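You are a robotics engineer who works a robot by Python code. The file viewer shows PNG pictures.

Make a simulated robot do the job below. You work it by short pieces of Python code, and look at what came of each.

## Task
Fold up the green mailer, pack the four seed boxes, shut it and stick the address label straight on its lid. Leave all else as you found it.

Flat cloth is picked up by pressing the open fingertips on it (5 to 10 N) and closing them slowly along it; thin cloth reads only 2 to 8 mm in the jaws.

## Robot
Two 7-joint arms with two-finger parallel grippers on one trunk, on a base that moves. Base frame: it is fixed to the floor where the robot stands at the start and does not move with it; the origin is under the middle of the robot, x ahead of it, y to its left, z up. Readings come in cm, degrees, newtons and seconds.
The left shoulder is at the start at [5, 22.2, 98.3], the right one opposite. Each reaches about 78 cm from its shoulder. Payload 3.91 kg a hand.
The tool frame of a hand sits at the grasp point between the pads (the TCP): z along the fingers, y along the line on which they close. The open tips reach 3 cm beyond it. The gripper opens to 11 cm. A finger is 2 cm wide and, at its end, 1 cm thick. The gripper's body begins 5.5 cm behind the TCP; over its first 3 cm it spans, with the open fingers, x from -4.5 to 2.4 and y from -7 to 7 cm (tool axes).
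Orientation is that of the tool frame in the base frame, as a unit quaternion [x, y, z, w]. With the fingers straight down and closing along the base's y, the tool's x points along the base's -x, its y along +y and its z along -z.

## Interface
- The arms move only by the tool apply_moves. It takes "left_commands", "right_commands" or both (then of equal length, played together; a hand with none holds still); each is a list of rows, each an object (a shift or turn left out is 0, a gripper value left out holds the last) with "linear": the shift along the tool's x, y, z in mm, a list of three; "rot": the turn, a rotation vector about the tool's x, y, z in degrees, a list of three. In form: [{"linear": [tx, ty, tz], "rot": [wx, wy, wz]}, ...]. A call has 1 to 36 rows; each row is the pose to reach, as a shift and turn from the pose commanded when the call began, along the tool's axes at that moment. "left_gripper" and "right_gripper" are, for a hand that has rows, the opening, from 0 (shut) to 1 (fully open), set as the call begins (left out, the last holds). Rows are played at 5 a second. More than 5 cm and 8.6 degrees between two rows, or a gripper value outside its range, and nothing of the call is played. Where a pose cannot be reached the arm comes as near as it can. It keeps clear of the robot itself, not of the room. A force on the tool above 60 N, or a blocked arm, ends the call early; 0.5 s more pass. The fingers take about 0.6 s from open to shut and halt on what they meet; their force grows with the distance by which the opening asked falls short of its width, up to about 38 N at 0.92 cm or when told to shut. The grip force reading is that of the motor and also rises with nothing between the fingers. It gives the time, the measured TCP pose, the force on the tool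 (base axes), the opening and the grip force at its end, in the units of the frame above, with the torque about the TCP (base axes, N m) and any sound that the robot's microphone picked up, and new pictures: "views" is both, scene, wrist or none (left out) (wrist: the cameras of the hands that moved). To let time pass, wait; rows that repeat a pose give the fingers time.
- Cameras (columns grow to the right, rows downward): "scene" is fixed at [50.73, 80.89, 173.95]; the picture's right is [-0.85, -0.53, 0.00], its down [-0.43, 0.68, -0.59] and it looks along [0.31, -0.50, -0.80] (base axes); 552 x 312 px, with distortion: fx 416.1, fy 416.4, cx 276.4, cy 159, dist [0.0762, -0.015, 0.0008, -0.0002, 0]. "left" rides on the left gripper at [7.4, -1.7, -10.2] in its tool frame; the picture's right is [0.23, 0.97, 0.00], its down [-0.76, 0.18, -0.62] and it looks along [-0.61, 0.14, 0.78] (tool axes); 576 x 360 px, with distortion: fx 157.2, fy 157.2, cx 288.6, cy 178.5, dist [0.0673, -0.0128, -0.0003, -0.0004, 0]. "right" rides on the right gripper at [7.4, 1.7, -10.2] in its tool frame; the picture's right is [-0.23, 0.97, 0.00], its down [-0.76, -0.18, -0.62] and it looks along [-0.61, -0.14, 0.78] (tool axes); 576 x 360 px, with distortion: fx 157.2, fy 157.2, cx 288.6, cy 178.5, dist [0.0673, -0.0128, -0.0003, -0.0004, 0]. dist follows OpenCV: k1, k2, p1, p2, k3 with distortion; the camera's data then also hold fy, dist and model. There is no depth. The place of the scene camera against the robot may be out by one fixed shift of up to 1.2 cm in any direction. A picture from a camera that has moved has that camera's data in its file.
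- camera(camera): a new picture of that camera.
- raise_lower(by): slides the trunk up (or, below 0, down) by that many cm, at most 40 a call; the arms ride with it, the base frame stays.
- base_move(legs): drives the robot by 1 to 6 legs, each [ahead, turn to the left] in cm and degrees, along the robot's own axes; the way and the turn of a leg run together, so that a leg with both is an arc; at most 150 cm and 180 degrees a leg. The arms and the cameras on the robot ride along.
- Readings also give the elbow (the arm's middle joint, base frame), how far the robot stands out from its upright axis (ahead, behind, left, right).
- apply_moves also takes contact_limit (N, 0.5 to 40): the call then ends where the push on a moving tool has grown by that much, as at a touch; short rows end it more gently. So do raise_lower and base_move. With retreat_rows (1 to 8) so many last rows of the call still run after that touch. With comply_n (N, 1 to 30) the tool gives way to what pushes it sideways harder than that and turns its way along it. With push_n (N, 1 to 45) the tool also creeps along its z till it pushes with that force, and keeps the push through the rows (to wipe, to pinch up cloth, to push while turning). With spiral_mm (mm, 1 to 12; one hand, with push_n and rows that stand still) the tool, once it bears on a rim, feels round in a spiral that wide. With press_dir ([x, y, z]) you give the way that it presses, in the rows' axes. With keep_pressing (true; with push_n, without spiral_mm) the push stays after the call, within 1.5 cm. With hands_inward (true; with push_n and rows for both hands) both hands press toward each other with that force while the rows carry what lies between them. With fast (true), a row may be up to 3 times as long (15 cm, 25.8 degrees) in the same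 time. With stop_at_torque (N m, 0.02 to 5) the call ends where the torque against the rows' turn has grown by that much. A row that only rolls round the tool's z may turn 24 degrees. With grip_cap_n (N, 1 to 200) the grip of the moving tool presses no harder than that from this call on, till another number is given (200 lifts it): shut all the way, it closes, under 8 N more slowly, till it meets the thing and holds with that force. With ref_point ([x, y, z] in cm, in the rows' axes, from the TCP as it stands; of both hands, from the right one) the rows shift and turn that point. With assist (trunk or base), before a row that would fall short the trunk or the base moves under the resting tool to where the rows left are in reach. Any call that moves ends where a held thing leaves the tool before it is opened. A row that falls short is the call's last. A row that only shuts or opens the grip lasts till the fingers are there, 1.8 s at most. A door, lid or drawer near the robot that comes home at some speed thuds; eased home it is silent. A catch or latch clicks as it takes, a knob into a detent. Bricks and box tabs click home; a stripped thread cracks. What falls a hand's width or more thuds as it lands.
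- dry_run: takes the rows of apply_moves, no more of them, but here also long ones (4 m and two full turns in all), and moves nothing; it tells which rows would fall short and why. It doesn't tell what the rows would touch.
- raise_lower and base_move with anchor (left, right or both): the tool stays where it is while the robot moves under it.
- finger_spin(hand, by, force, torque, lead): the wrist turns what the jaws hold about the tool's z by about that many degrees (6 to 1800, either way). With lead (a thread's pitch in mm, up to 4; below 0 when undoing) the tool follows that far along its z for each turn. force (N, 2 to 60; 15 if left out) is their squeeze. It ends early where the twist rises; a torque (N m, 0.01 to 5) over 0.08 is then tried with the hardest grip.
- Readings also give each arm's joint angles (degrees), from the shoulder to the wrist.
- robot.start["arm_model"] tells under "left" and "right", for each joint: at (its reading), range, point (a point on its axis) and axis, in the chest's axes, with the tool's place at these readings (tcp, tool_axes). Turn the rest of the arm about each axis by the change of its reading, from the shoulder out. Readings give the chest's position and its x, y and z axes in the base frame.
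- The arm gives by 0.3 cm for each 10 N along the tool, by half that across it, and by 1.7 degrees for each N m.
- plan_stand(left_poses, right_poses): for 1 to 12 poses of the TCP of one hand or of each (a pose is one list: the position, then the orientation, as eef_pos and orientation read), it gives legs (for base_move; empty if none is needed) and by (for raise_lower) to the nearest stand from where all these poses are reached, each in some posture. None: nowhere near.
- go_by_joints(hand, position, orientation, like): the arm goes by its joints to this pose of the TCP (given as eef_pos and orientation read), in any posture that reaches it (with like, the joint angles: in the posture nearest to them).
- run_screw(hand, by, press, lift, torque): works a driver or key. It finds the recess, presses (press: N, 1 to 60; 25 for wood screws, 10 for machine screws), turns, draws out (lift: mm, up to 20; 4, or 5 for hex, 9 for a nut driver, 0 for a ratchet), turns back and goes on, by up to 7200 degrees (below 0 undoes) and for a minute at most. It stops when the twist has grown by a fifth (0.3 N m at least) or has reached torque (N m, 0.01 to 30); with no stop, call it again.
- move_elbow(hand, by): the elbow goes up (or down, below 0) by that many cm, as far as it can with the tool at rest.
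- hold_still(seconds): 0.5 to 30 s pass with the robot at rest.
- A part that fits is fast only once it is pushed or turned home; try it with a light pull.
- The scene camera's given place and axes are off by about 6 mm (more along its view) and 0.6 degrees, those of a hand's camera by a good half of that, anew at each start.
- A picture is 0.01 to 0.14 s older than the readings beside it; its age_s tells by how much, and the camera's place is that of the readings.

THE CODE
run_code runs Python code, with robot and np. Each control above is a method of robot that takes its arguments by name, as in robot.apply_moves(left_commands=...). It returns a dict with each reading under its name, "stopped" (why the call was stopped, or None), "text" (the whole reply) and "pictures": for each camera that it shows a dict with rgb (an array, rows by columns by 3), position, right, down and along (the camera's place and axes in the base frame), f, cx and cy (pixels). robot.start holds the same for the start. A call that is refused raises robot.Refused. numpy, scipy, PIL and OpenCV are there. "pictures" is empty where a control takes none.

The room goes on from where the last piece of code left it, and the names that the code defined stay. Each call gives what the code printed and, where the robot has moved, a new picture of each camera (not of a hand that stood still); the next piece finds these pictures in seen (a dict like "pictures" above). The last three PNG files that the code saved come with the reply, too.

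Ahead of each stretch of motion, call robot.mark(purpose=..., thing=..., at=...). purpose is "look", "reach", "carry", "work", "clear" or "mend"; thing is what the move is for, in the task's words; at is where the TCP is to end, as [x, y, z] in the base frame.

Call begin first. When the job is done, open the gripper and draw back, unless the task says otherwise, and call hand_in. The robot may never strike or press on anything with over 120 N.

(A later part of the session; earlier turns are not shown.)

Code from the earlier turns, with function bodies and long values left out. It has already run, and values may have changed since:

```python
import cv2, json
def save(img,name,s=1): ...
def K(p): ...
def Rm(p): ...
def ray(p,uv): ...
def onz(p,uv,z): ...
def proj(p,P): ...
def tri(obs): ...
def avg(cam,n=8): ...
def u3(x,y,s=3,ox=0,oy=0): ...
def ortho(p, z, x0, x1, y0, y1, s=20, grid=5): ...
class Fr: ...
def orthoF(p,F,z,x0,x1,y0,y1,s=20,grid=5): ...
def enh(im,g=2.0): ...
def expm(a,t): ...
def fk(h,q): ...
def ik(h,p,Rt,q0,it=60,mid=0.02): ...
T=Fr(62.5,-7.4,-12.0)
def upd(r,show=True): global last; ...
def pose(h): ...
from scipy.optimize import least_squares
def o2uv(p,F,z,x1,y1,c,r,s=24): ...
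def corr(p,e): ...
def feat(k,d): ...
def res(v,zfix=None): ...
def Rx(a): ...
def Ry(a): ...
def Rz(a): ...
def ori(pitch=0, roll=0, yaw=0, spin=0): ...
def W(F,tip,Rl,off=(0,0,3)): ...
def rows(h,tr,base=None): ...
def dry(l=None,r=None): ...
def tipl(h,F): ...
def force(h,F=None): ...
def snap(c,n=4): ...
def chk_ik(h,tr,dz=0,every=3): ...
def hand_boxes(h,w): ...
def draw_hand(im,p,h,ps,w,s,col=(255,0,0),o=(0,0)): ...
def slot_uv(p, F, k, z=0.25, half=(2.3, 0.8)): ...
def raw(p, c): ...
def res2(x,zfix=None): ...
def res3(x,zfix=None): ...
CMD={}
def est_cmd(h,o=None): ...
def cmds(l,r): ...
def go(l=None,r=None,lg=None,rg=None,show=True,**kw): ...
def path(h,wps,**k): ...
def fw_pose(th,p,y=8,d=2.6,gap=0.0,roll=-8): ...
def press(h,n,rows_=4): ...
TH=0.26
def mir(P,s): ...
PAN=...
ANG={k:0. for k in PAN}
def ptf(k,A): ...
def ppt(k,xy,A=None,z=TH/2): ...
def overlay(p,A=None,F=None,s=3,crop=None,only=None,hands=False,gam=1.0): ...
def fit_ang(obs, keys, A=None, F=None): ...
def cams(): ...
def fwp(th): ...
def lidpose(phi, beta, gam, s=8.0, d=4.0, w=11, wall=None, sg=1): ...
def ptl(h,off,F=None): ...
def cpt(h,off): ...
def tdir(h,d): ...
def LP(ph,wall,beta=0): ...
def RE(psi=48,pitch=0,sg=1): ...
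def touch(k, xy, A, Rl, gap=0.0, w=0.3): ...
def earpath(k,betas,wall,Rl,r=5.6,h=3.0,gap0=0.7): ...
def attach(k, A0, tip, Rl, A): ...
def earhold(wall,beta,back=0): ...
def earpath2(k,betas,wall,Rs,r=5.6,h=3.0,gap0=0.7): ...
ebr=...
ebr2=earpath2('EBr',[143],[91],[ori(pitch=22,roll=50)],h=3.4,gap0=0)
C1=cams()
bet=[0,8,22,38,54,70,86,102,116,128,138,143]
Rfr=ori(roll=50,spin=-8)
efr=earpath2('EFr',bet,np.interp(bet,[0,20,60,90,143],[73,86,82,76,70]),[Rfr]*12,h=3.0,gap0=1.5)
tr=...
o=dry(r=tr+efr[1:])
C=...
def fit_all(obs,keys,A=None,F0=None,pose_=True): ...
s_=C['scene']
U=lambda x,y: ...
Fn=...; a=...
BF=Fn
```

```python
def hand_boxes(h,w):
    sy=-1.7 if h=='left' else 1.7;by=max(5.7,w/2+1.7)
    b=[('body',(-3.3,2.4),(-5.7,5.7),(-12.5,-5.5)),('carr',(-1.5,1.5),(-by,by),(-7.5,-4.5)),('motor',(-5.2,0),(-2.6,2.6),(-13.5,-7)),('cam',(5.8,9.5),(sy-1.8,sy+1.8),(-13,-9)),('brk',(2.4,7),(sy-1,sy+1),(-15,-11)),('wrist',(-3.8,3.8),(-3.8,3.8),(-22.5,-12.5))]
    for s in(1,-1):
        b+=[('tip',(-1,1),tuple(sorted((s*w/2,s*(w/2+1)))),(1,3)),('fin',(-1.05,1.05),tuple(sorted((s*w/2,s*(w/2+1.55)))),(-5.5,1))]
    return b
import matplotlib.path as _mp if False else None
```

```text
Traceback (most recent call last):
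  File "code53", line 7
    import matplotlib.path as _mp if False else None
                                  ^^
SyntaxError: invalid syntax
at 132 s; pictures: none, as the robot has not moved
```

```python
def hand_boxes(h,w):
    sy=-1.7 if h=='left' else 1.7;by=max(5.7,w/2+1.7)
    b=[('body',(-3.3,2.4),(-5.7,5.7),(-12.5,-5.5)),('carr',(-1.5,1.5),(-by,by),(-7.5,-4.5)),('motor',(-5.2,0),(-2.6,2.6),(-13.5,-7)),('cam',(5.8,9.5),(sy-1.8,sy+1.8),(-13,-9)),('brk',(2.4,7),(sy-1,sy+1),(-15,-11)),('wrist',(-3.8,3.8),(-3.8,3.8),(-22.5,-12.5))]
    for s in(1,-1):
        b+=[('tip',(-1,1),tuple(sorted((s*w/2,s*(w/2+1)))),(1,3)),('fin',(-1.05,1.05),tuple(sorted((s*w/2,s*(w/2+1.55)))),(-5.5,1))]
    return b
SAMP={}
for k in PAN:
    Q=np.array(PAN[k][3],float);lo,hi=Q.min(0),Q.max(0)
    g=[(a,b) for a in np.arange(lo[0],hi[0],0.5) for b in np.arange(lo[1],hi[1],0.5) if cv2.pointPolygonTest(Q.astype(np.float32),(float(a),float(b)),False)>=0]
    for a,b in zip(Q,np.roll(Q,-1,0)): g+=list(np.linspace(a,b,int(np.linalg.norm(b-a)/0.25)+2))
    SAMP[k]=np.array(g)
def clear(h,ps,w,A=None,lim=0.6,skip=()):
    out=[]
    for k in PAN:
        if k in skip: continue
        X=(BF.w(ppt(k,SAMP[k],A))-ps[0])@ps[1]
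        best=(9,'')
        for nm,*rg in hand_boxes(h,w):
            rg=np.array(rg);d=np.maximum(rg[:,0]-X,X-rg[:,1]);sd=np.linalg.norm(np.maximum(d,0),axis=1)+np.minimum(d.max(1),0)
            if sd.min()-TH/2<best[0]: best=(sd.min()-TH/2,nm)
        if best[0]<lim: out.append('%s/%s %.1f'%(k,best[1],best[0]))
    zs=min((ps[0]+ps[1]@np.array([x,y,z]))[2]-80 for nm,xs,ys,zz in hand_boxes(h,w) for x in xs for y in ys for z in zz)
    if zs<lim: out.append('table %.1f'%zs)
    return out
def chk(h,tr,w,A=None,lim=0.6,skip=()):
    for i,ps in enumerate(tr):
        Ai=A[i] if isinstance(A,list) else A
        c=clear(h,ps,w[i] if np.ndim(w) else w,Ai,lim,skip)
        if c: print(' row',i,BF.l(ps[0]+3*ps[1][:,2]).round(1),c)
ANG.update(EBl=114)
print(clear('right',pose('right'),0.3),clear('left',pose('left'),0.2))
Rd=ori(pitch=35,roll=30)
trd=path('right',[W(BF,[-1.2,-13.5,6],ori(pitch=-2,roll=47,spin=0)),W(BF,[-1.2,-15,10.5],ori(pitch=20,roll=37)),W(BF,[1.2,-15.2,13.3],Rd)])
chk('right',trd,0.3,dict(ANG,Dr=33));dry(r=trd)
bet=[0,8,22,38,54,70,86,102,116,128,138]
efr=earpath2('EFr',bet,np.interp(bet,[0,20,60,90,143],[73,86,82,76,70]),[ori(roll=45,pitch=np.interp(b,[0,60],[-12,0])) for b in bet],h=3.0,gap0=1.5)
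dry(r=path('right',[W(BF,[-4.5,-21.0,3.8],ori(roll=45)),W(BF,[-11.2,-21.2,3.4],ori(roll=45,pitch=-12))])+efr)
```

```text
['Dr/carr -0.6'] ['EBl/fin -0.1']
 row 0 [  0.4 -12.    4.8] ['Dr/body -0.5']
dry: right hand would fall short: row 6, 7, 8, 9, 10 (row 6: joint 4 at its end (1 is at the shoulder); short by 1.0 cm and 5.0 degrees; the last pose is in reach with the trunk moved by -25.0 cm; with assist the robot looks for a place from which the rows are in reach)
dry: every row is in reach
at 132 s; pictures: scene
```

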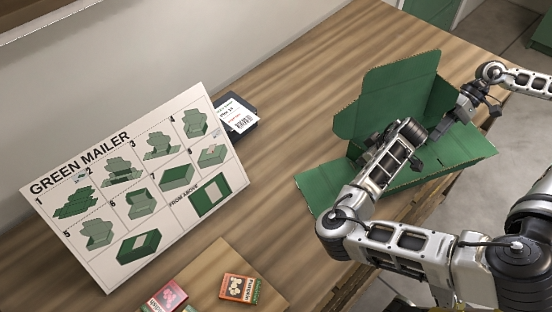

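```python
Rd=ori(pitch=8,roll=60)
trd=path('right',[W(BF,[-1.0,-14,6],ori(pitch=-6,roll=52)),W(BF,[-0.5,-15.5,10.5],ori(pitch=2,roll=57)),W(BF,[1.6,-15.0,13.2],Rd)])
chk('right',trd,0.3,dict(ANG,Dr=33));o=dry(r=trd)
if 'every row' in o['text']:
    robot.mark(purpose='mend',thing='green mailer: right lid flap, bent in by mistake',at=trd[-1][0].tolist())
    go(r=trd)
    def about(ps,axis,pt,deg):
        E=expm(BF.R@np.array(axis,float),np.radians(deg));c=BF.w(pt);return (c+E@(ps[0]-c),E@ps[1])
    tr=[about(CMD['left'],[0,-1,0],[7.68,0,0.13],a) for a in(1.5,3,4.5,6,6,6,6,6)]
    o=go(l=tr,push_n=22,press_dir=tdir('left',[0,0,-1]),keep_pressing=True)
    def xc(h='left',z=0.3):
        f=BF.R.T@np.array(last.get(h+'_mean force',last[h+'_wrist_force']));t=BF.R.T@np.array(last[h+'_wrist_torque'])*100;p=BF.l(pose(h)[0]);rz=z-p[2]
        return p[0]+(rz*f[0]-t[1])/f[2],p[1]+(t[0]+rz*f[1])/f[2]
    print('centre of pressure',xc())
    C=cams();ANG.update(Dr=33,B=91,L=-2)
    save(overlay(C['left'],s=2),'o1.png');save(overlay(C['right'],s=2),'o2.png');save(overlay(C['scene'],s=5,crop=(250,0,520,240)),'o3.png')
```

```text
row 0 [ -0.1 -12.6   4.8] ['Dr/body -0.0']
dry: every row is in reach
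t=133.9  {'left_still pressing with': 16}
  l tip [3.7  9.28 1.91] z [ 0.41  0.17 -0.9 ] F [-1.3  3.5 14.8] mean None T [ 0.23 -0.65  0.16] w 0.23 g 37.9
  r tip [  1.51 -15.08  13.36] z [ 0.14  0.86 -0.49] F [ 0.2 -0.5  0.2] mean None T [ 0.05 -0.02  0.  ] w 0.21 g 0.1
t=135.6  {'left_still pressing with': 22}
  l tip [3.68 9.33 1.85] z [ 0.46  0.18 -0.87] F [ 8.   0.5 23.6] mean [ 8.54 -0.15 22.49] T [0.55 0.96 0.17] w 0.23 g 38.0
  r tip [  1.4  -15.05  13.25] z [ 0.14  0.86 -0.49] F [-1.2 -0.4  0.3] mean [-0.37  0.05 -0.07] T [ 0.   -0.02 -0.03] w 0.21 g 0.1
centre of pressure (np.float64(-3.5218044791429315), np.float64(11.25495231974812))
at 136 s; pictures: scene, right, left, o1.png, o2.png, o3.png
```

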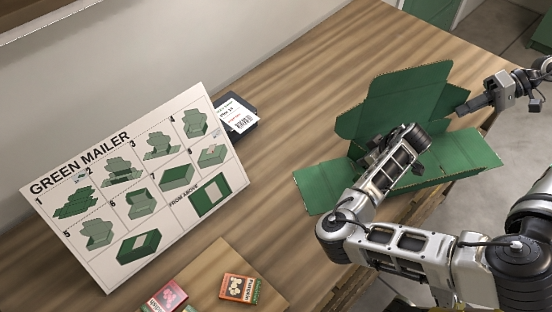

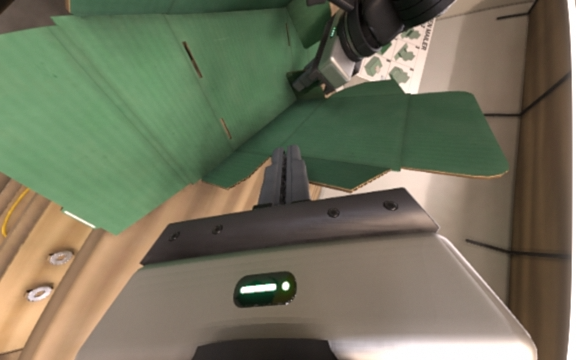

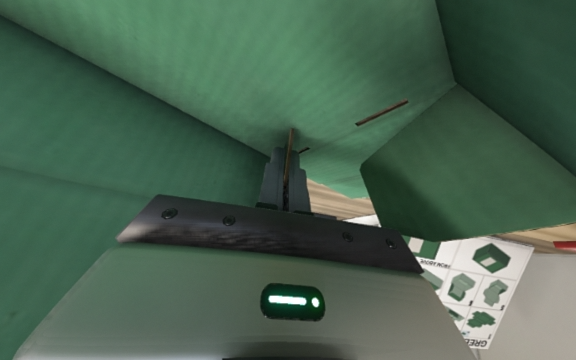

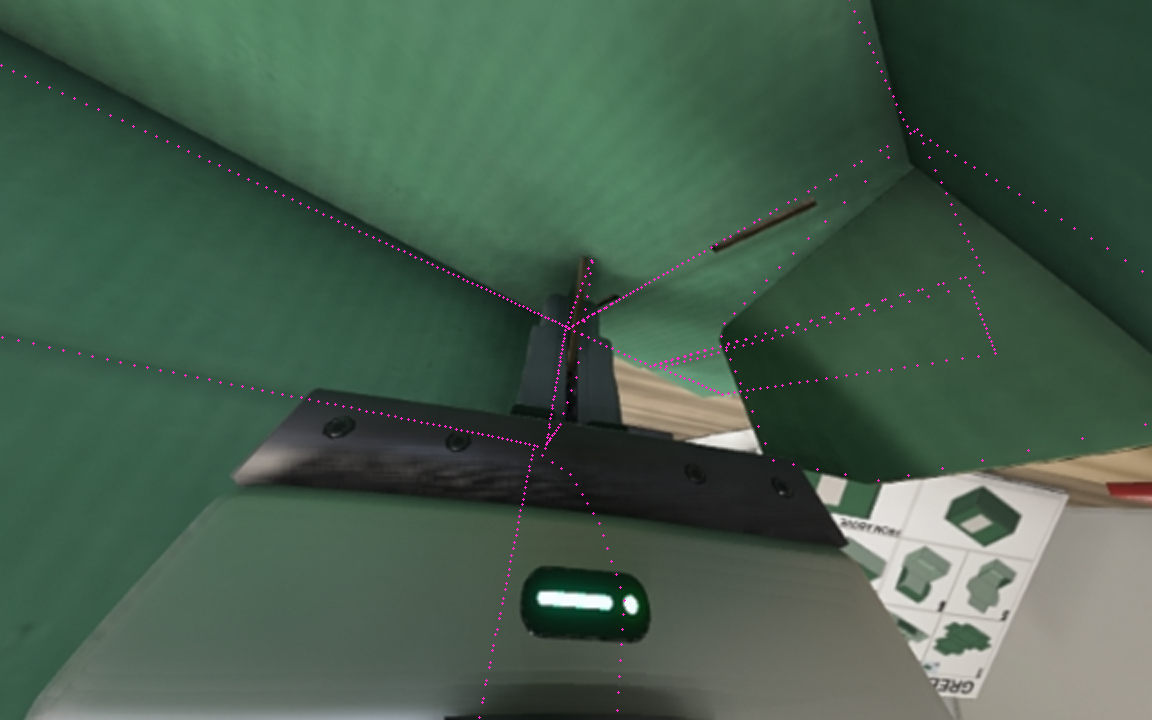

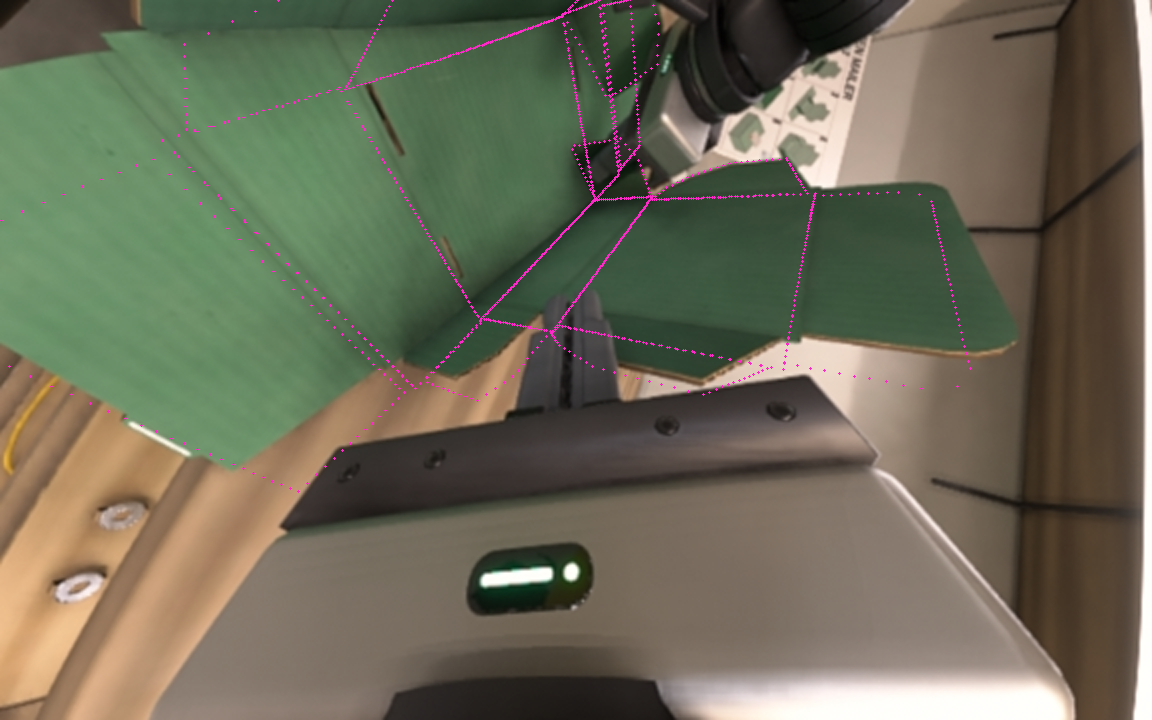

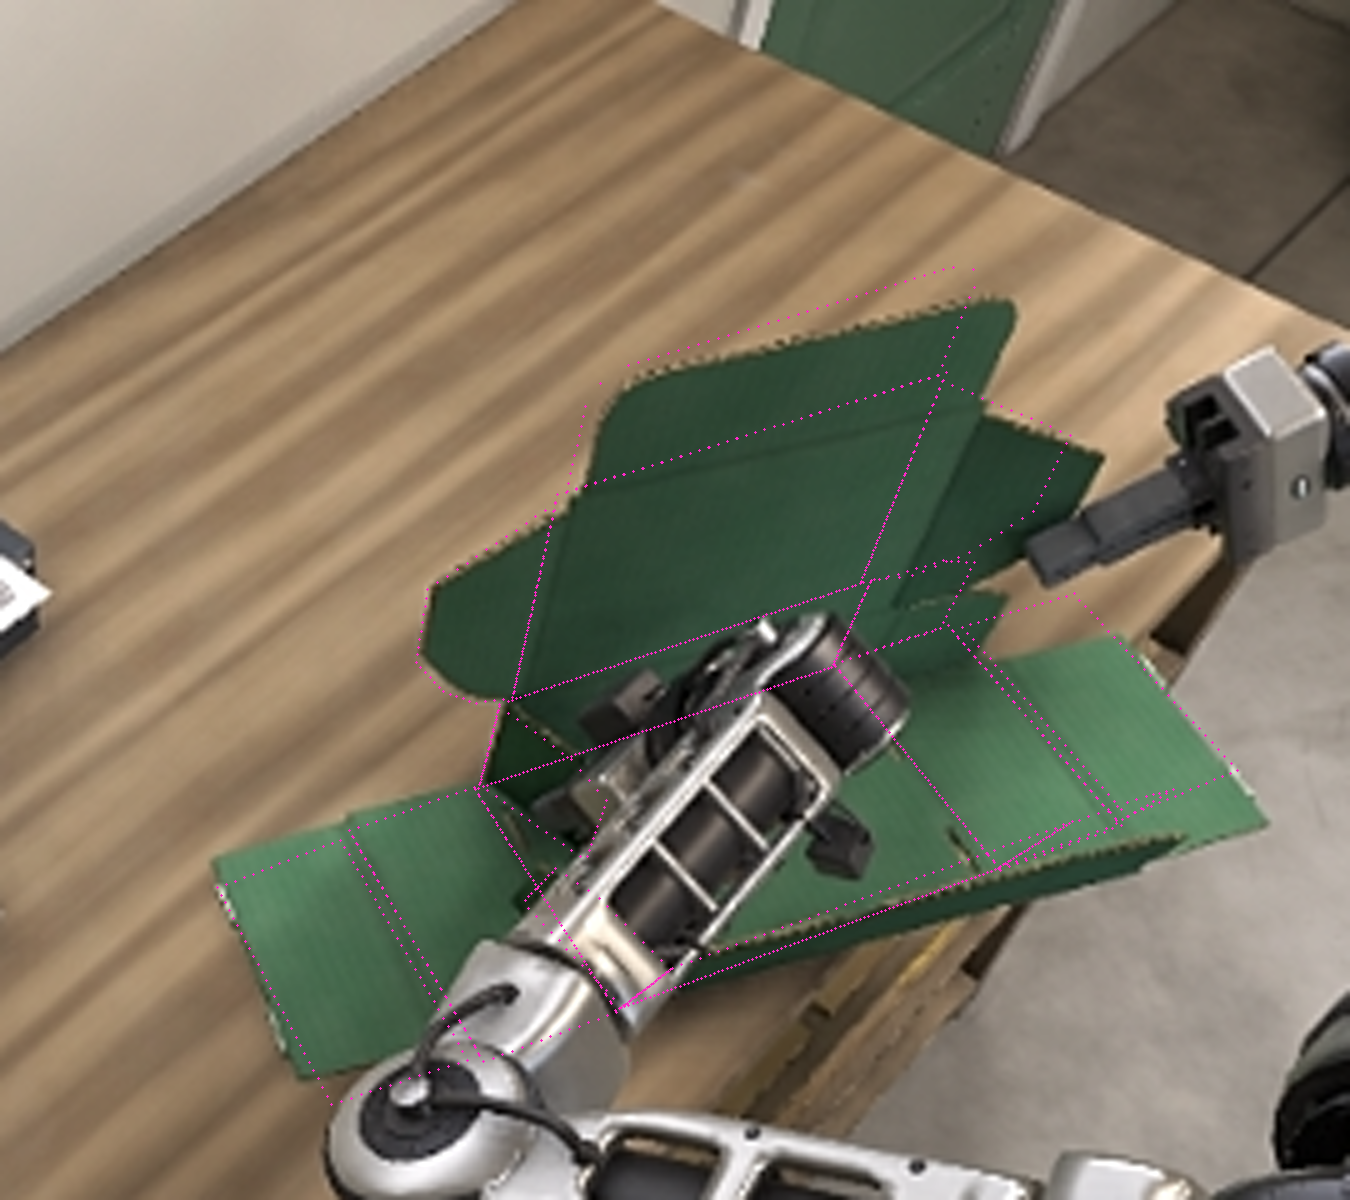

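```python
s_=C['scene']
Fn,a=fit_all([(s_,'Il',(7.07,27.73),U(214,861)),(s_,'Il',(-7.07,27.73),U(303,1079)),(s_,'Ir',(-7.07,-27.73),U(1268,823)),(s_,'Ir',(7.07,-27.73),U(1120,634)),(s_,'base',(-4.04,-11.13),U(964,848)),
 (C['right'],'base',(-4.04,-11.13),u3(385,120,2)),(C['right'],'base',(4.04,-11.13),u3(453,256,2)),(C['left'],'base',(-4.04,11.13),u3(764,226,2)),
 (s_,'L',(30.36,10.3),U(584,492)),(s_,'L',(30.36,-10.3),U(978,398)),(s_,'Dr',(27.3,-17.58),U(1104,457)),(C['right'],'Dr',(27.3,-17.58),u3(703,382,2))],['B','L','Dr'])
BF=Fn;ANG.update(a);print(T.l(BF.o),BF.a-T.a,'tips',tipl('left',BF),tipl('right',BF),BF.R.T@pose('left')[1],xc())
print([T.l(BF.w([x,y,0]))[:2] for x,y in((7.7,11.7),(-7.7,11.7),(-7.7,-11.7),(7.7,-11.7))])
```

```text
pose [-1.13  0.38 -5.24] {'B': 94.3, 'L': -6.5, 'Dr': 21.5} res [-0.1  1.  -0.1  1.6 -0.4  0.5 -0.7  0.5 -0.8  1.1 -0.2 -0.6 -0.8 -0.2 -1.8 -1.2 -1.6  0.6 -1.6  0.9 -0.3 -0.8 -1.2 -0.5]
[-8.4  13.43  0.  ] -28.78832476535524 tips [3.98 9.35 1.85] [  3.93 -15.14  13.25] [[-0.75 -0.49  0.44]
 [-0.44  0.87  0.22]
 [-0.49 -0.03 -0.87]] (np.float64(-3.3718431987447284), np.float64(10.608078403816165))
[array([ 3.99, 19.98]), array([-9.51, 27.39]), array([-20.78,   6.89]), array([-7.28, -0.53])]
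at 136 s; pictures: none, as the robot has not moved
```

```python
robot.mark(purpose='mend',thing='green mailer: swing it back square',at=(about(CMD['right'],[0,0,1],[7.68,11.5,0],26)[0]).tolist())
tr=[about(CMD['left'],[0,-1,0],[7.68,0,0.13],a) for a in(-1.2,-2.4,-2.4,-2.4,-2.4,-2.4)]
go(l=tr,push_n=6,press_dir=tdir('left',[0,0,-1]),keep_pressing=True);print(xc())
p1=W(BF,[6.6,-15.4,13.2],ori(pitch=6,roll=60))
wps=[about(W(BF,[6.6,-15.4,13.2],ori(pitch=6+a*0.0,roll=60,yaw=-0.45*a)),[0,0,1],[7.68,11.5,0],a) for a in(0,7,14,21)]
tr=path('right',wps,v=1.6)
o=dry(r=tr)
if 'every row' in o['text']:
    go(r=tr+[tr[-1]]*2)
    C=cams()
    def turned(F,pt,a):
        c=F.w(pt);E=Rz(a);o=c+E@(F.o-c);return Fr(o[0],o[1],F.a+a)
    BF=turned(BF,[7.68,11.5,0],21);ANG.update(Dr=0,B=91,L=-3,EBl=98)
    save(overlay(C['left'],s=2),'o1.png');save(overlay(C['right'],s=2),'o2.png');save(overlay(C['scene'],s=5,crop=(250,0,520,240)),'o3.png')
```

```text
t=137.0  {'left_still pressing with': 6}
  l tip [3.68 9.29 1.94] z [ 0.43  0.21 -0.88] F [0.9 0.9 5.3] mean [0.94 0.2  6.  ] T [ 0.35 -0.32 -0.04] w 0.22 g 38.0
  r tip [  3.95 -15.1   13.25] z [ 0.06  0.87 -0.49] F [-0.5 -0.4  0. ] mean [-0.24  0.05  0.12] T [-0.03  0.    0.  ] w 0.21 g 0.0
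(np.float64(7.00272742954019), np.float64(14.381284760553154))
dry: every row is in reach
t=140.1  {'left_still pressing with': 6}
  l tip [3.66 9.31 1.95] z [ 0.42  0.21 -0.88] F [0.1 0.1 6.7] mean [0.87 0.23 5.95] T [ 0.3  -0.21  0.01] w 0.22 g 38.2
  r tip [ 16.15 -14.1   13.1 ] z [-0.07  0.87 -0.5 ] F [-0.5 -0.5 -1.7] mean [-0.06 -0.07  0.08] T [ 0.05 -0.01 -0.02] w 0.21 g 0.1
at 140 s; pictures: scene, right, o1.png, o2.png, o3.png
```

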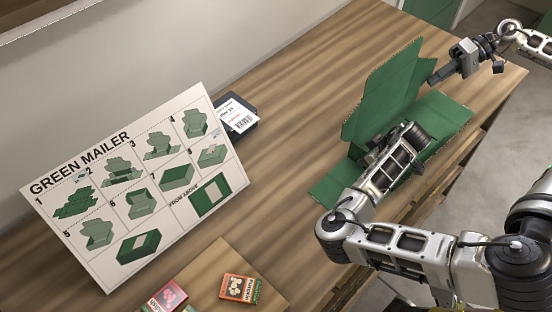

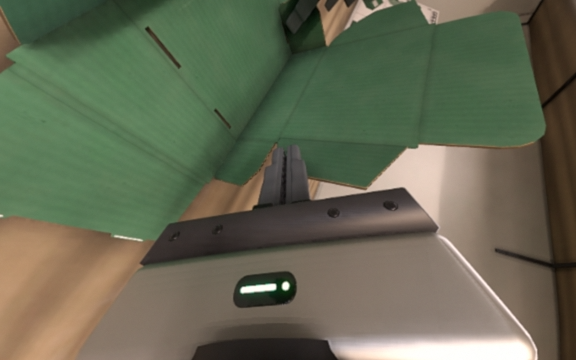

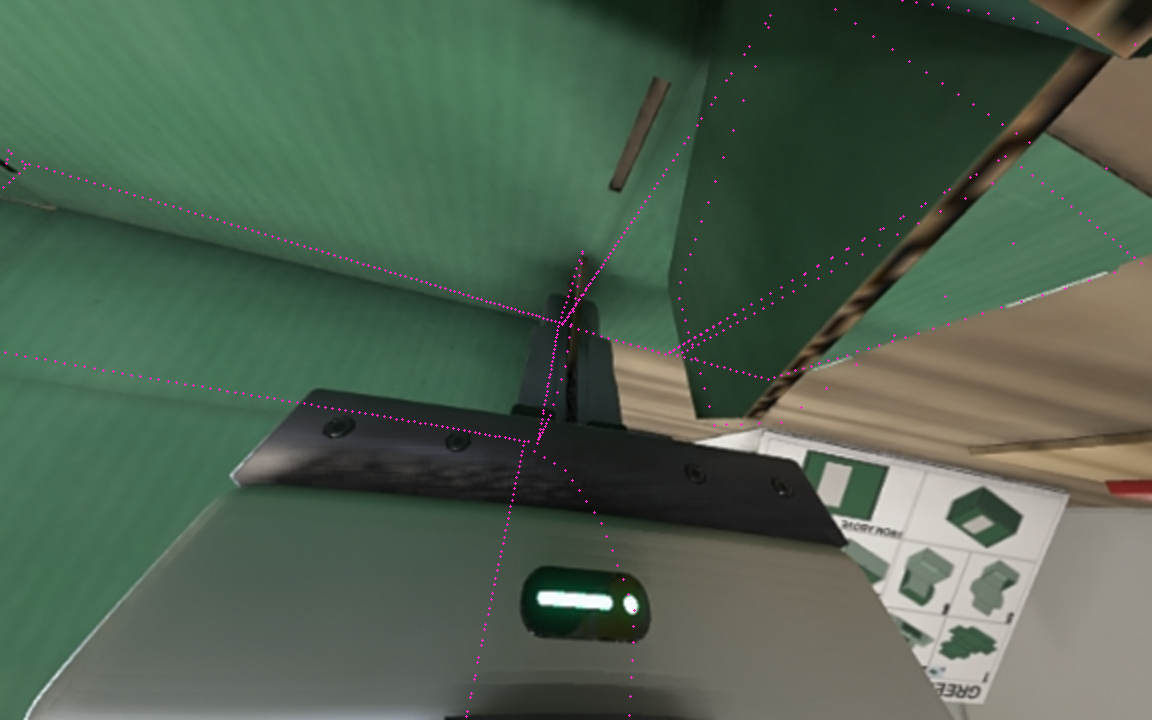

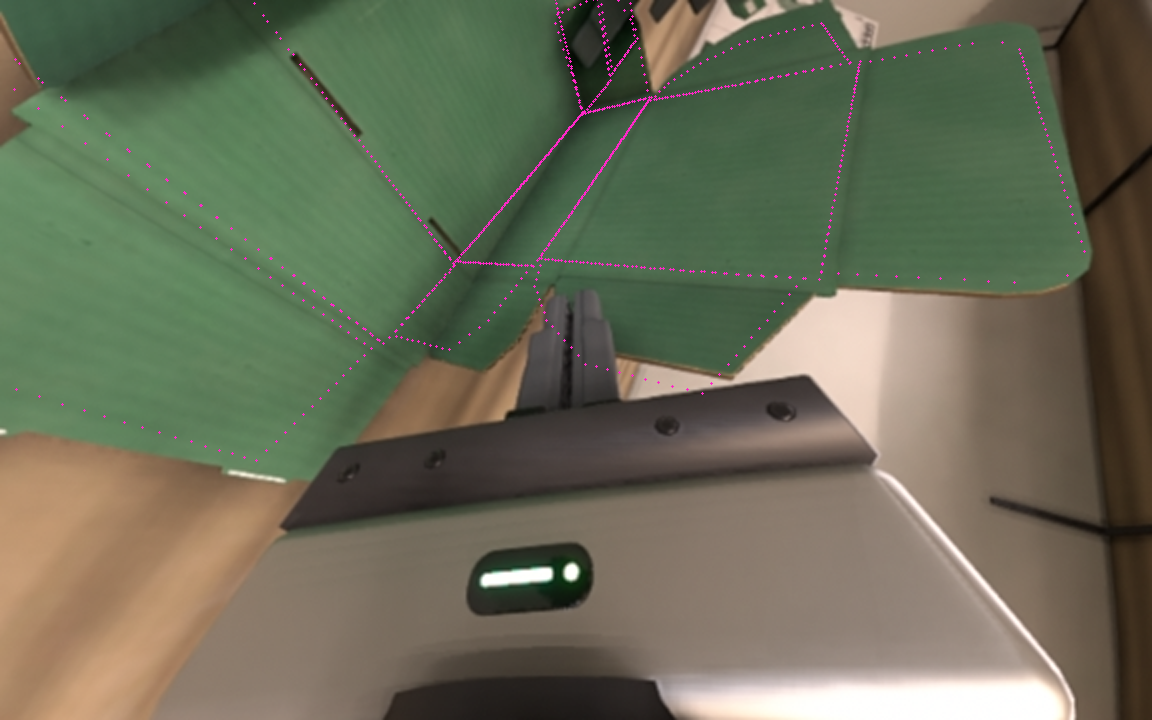

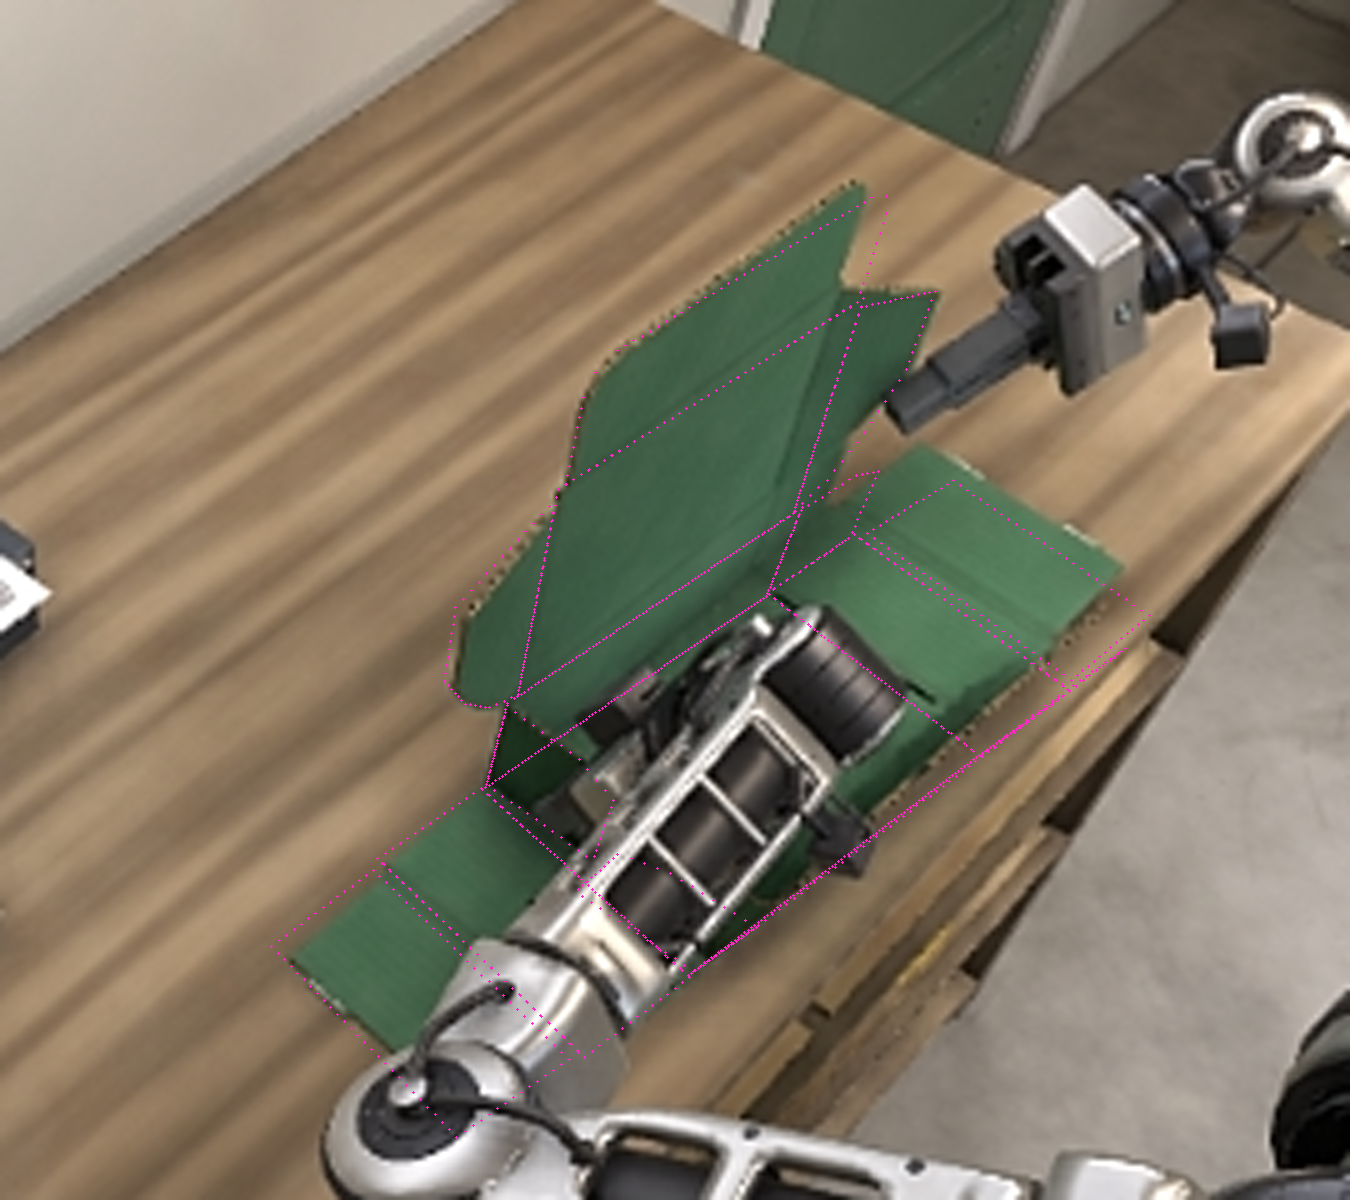

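```python
import inspect
C=cams()
print(C.keys() if hasattr(C,'keys') else type(C))
print(ANG)
print(BF.__dict__)
save(C['scene']['rgb'],'s.png',3)
save(C['left']['rgb'],'l.png',2)
save(C['right']['rgb'],'r.png',2)
```

```text
dict_keys(['scene', 'left', 'right'])
{'base': 0.0, 'F': 73, 'B': 91, 'L': -3, 'K': 0.0, 'EFl': 70, 'EBl': 98, 'Dl': np.float64(5.287864825173013), 'Ol': 0.0, 'Sl': 0.0, 'Il': 0.0, 'EFr': 0, 'EBr': 0, 'Dr': 0, 'Or': 0.0, 'Sr': 0.0, 'Ir': 0.0}
{'o': array([59.29,  2.95, 80.  ]), 'a': np.float64(-19.78832476535524), 'R': array([[ 0.94,  0.34,  0.  ],
       [-0.34,  0.94, -0.  ],
       [-0.  ,  0.  ,  1.  ]])}
at 140 s; pictures: s.png, l.png, r.png
```

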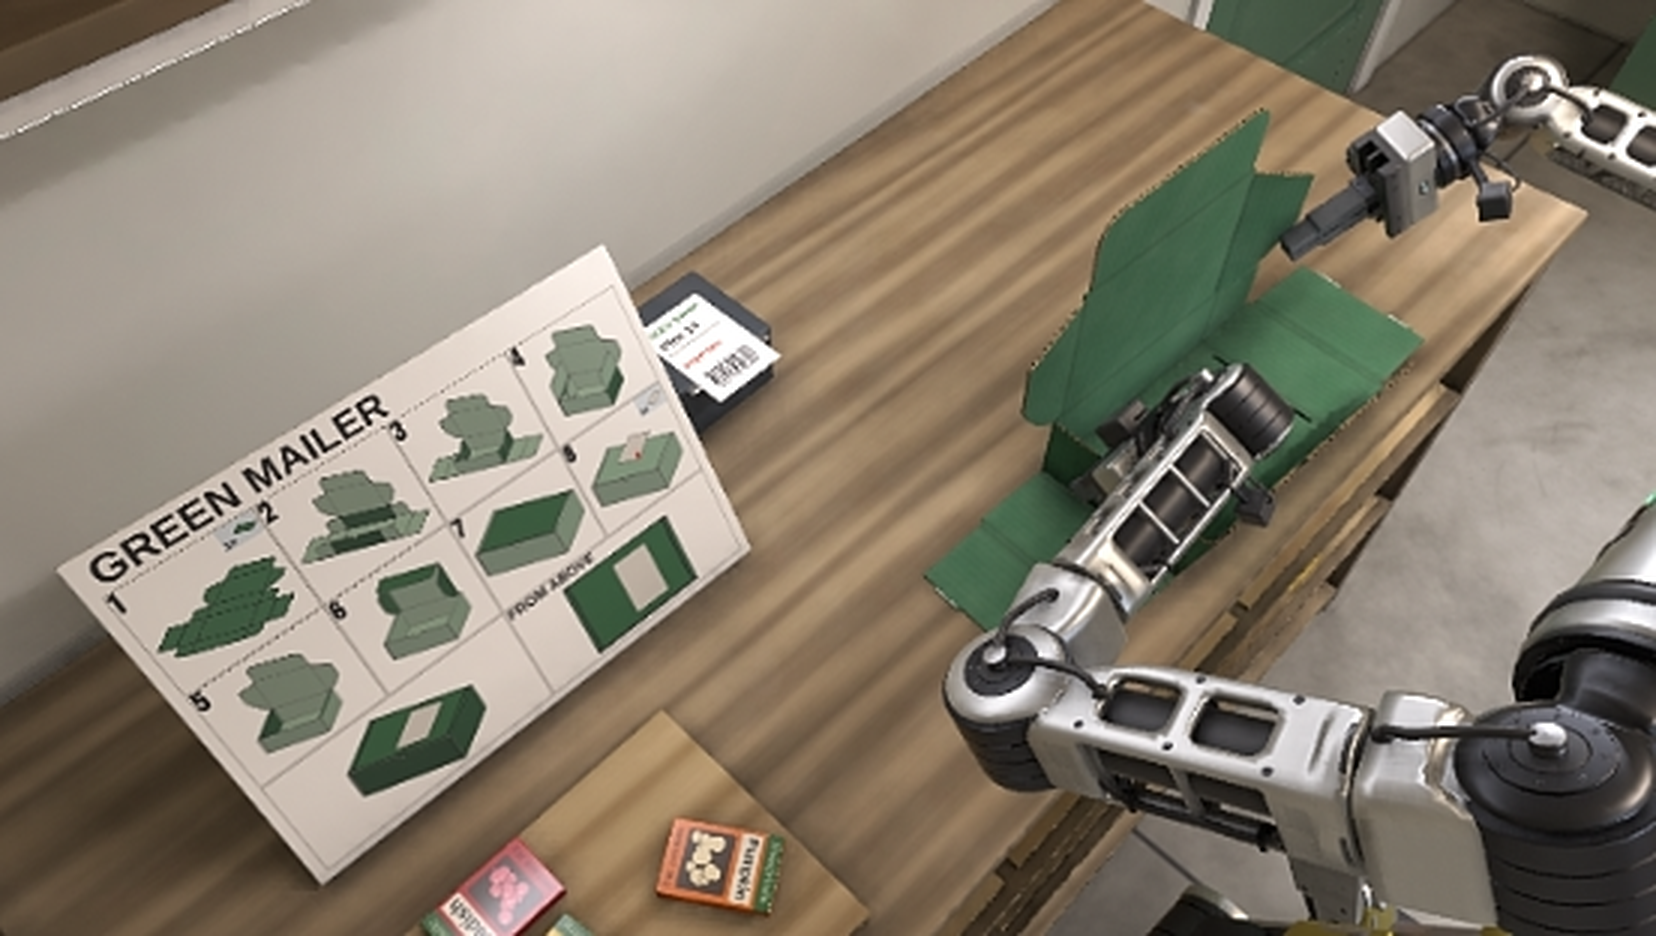

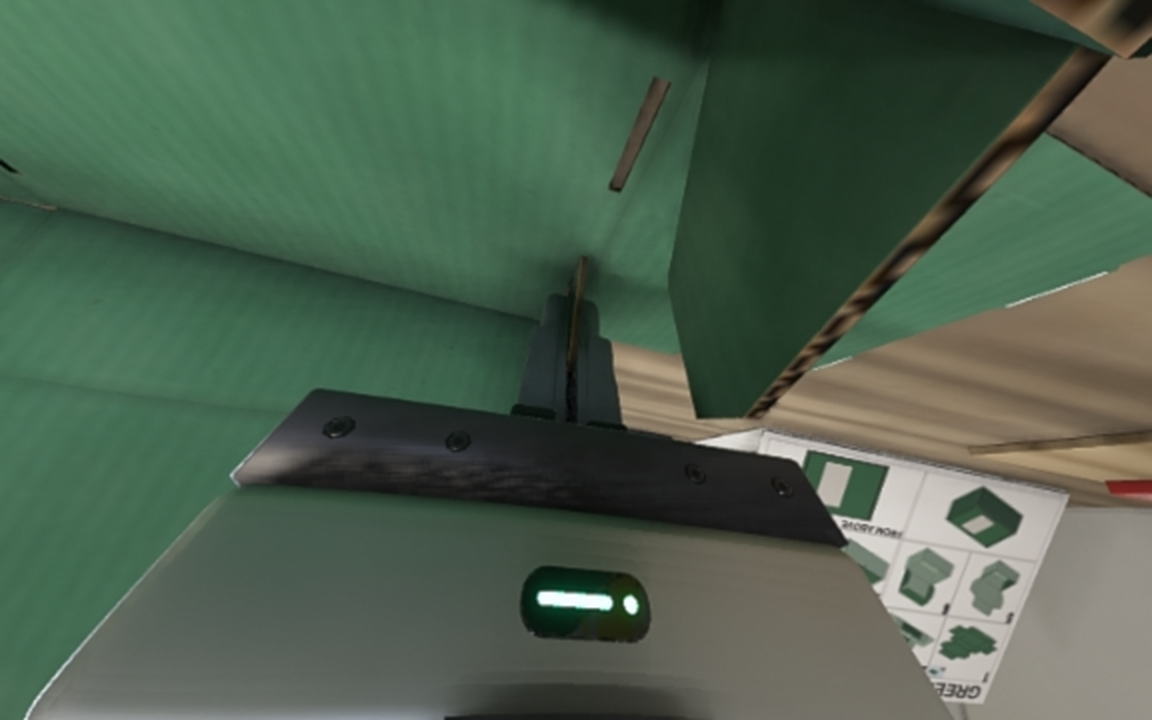

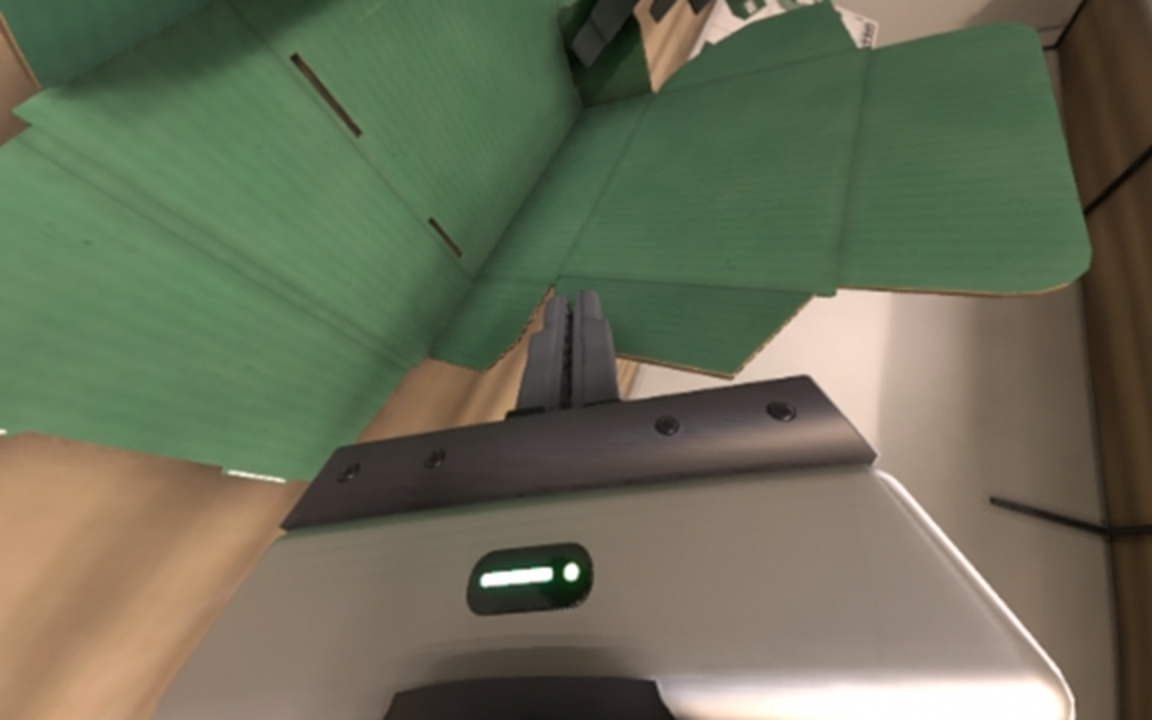

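```python
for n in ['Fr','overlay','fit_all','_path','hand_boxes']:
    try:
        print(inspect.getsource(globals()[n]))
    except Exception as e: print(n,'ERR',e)
s5=lambda x,y:u3(x,y,5,250,0)
s2=lambda x,y:u3(x,y,2)
obs=[(C['scene'],'Il',(7.07,27.73),s5(290,962)),
(C['scene'],'Ir',(7.07,-27.73),s5(924,445)),(C['scene'],'Ir',(-7.07,-27.73),s5(1126,568)),
(C['scene'],'base',(-4,-11.13),s5(920,692)),
(C['scene'],'L',(30.36,10.77),s5(568,468)),(C['scene'],'L',(30.36,-10.77),s5(840,287)),(C['scene'],'Dr',(27.3,-17.58),s5(938,293)),
(C['right'],'base',(-4,-11.13),s2(326,95)),(C['right'],'base',(4,-11.13),s2(445,236)),(C['right'],'Dr',(27.3,-17.58),s2(732,376)),
(C['left'],'base',(-4,11.13),s2(640,134))]
F1,A1=fit_all(obs,['L','Dr'])
print(T.l(F1.o),F1.a-T.a)
```

```text
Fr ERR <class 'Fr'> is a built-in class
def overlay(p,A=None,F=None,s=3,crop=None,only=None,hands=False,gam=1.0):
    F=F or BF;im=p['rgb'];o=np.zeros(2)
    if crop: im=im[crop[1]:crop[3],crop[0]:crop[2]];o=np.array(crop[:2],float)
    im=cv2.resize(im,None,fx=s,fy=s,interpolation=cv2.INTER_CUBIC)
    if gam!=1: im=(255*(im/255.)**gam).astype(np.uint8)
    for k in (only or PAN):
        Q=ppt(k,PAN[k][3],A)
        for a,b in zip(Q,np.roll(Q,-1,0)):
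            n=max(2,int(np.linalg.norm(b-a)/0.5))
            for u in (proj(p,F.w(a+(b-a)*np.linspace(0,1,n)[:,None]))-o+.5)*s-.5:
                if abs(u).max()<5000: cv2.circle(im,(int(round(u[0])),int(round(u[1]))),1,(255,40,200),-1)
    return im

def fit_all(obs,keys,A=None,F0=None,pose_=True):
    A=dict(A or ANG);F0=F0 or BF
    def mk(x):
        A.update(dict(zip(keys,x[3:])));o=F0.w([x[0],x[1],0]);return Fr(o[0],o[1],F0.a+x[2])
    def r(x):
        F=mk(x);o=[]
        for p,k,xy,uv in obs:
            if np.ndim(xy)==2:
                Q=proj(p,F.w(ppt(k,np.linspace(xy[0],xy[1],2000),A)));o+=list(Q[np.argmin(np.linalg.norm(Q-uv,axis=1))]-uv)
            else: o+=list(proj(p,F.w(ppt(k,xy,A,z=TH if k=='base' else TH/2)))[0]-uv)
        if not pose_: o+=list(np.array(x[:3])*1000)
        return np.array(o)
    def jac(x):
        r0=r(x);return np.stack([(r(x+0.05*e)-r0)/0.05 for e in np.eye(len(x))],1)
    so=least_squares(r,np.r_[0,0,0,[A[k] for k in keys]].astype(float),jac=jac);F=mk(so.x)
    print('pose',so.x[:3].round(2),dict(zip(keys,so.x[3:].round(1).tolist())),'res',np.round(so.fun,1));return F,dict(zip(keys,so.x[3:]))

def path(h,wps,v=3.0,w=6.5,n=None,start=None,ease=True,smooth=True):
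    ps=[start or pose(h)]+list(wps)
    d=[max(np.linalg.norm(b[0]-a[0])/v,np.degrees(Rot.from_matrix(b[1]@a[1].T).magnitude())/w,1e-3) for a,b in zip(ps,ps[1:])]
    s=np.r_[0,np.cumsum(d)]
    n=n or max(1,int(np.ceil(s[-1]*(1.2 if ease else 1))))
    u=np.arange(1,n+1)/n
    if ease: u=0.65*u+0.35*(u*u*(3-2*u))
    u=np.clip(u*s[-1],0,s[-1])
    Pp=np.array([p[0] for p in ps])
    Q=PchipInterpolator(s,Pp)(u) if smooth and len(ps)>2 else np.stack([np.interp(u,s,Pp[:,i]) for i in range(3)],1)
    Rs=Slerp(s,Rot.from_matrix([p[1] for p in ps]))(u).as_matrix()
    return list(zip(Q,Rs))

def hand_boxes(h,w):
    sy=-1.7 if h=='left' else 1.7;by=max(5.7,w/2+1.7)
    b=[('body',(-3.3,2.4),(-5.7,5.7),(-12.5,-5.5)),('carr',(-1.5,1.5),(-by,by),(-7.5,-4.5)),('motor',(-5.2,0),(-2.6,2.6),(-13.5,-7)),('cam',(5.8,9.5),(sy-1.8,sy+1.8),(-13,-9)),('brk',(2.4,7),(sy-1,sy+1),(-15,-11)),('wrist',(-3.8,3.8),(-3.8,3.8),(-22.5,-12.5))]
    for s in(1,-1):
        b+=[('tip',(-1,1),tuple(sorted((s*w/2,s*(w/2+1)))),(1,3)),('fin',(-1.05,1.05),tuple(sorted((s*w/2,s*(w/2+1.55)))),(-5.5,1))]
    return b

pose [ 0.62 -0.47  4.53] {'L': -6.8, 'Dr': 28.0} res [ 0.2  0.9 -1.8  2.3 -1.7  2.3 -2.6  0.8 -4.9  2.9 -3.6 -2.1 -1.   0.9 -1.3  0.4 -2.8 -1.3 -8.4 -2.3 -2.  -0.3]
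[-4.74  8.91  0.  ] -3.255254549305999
at 140 s; pictures: none, as the robot has not moved
```

```python
F1,A1=fit_all(obs,['L','Dr','B','Or','Ol'])
A2=dict(ANG,**A1)
save(overlay(C['scene'],A2,F1,s=5,crop=(280,20,500,240)),'s.png')
save(overlay(C['left'],A2,F1,s=2),'l.png')
save(overlay(C['right'],A2,F1,s=2),'r.png')
print(BF.l(pose('left')[0]),F1.l(pose('left')[0]),tipl('left',F1),F1.R.T@pose('left')[1])
```

```text
pose [ 0.62 -0.44  4.56] {'L': -11.2, 'Dr': 27.3, 'B': 94.1, 'Or': 4.1, 'Ol': 1.6} res [ 0.3  0.  -0.8 -0.3 -0.3 -0.2 -2.7  0.8 -4.8  3.4 -3.6 -1.7 -0.8  1.  -1.1  0.3 -2.7 -1.4 -8.2 -2.4 -1.6 -0.2]
[ 1.72 10.76  4.59] [ 1.99 11.07  4.59] [ 3.41 11.1   1.95] [[-0.88 -0.07  0.47]
 [-0.07  1.    0.01]
 [-0.47 -0.02 -0.88]]
at 140 s; pictures: s.png, l.png, r.png
```

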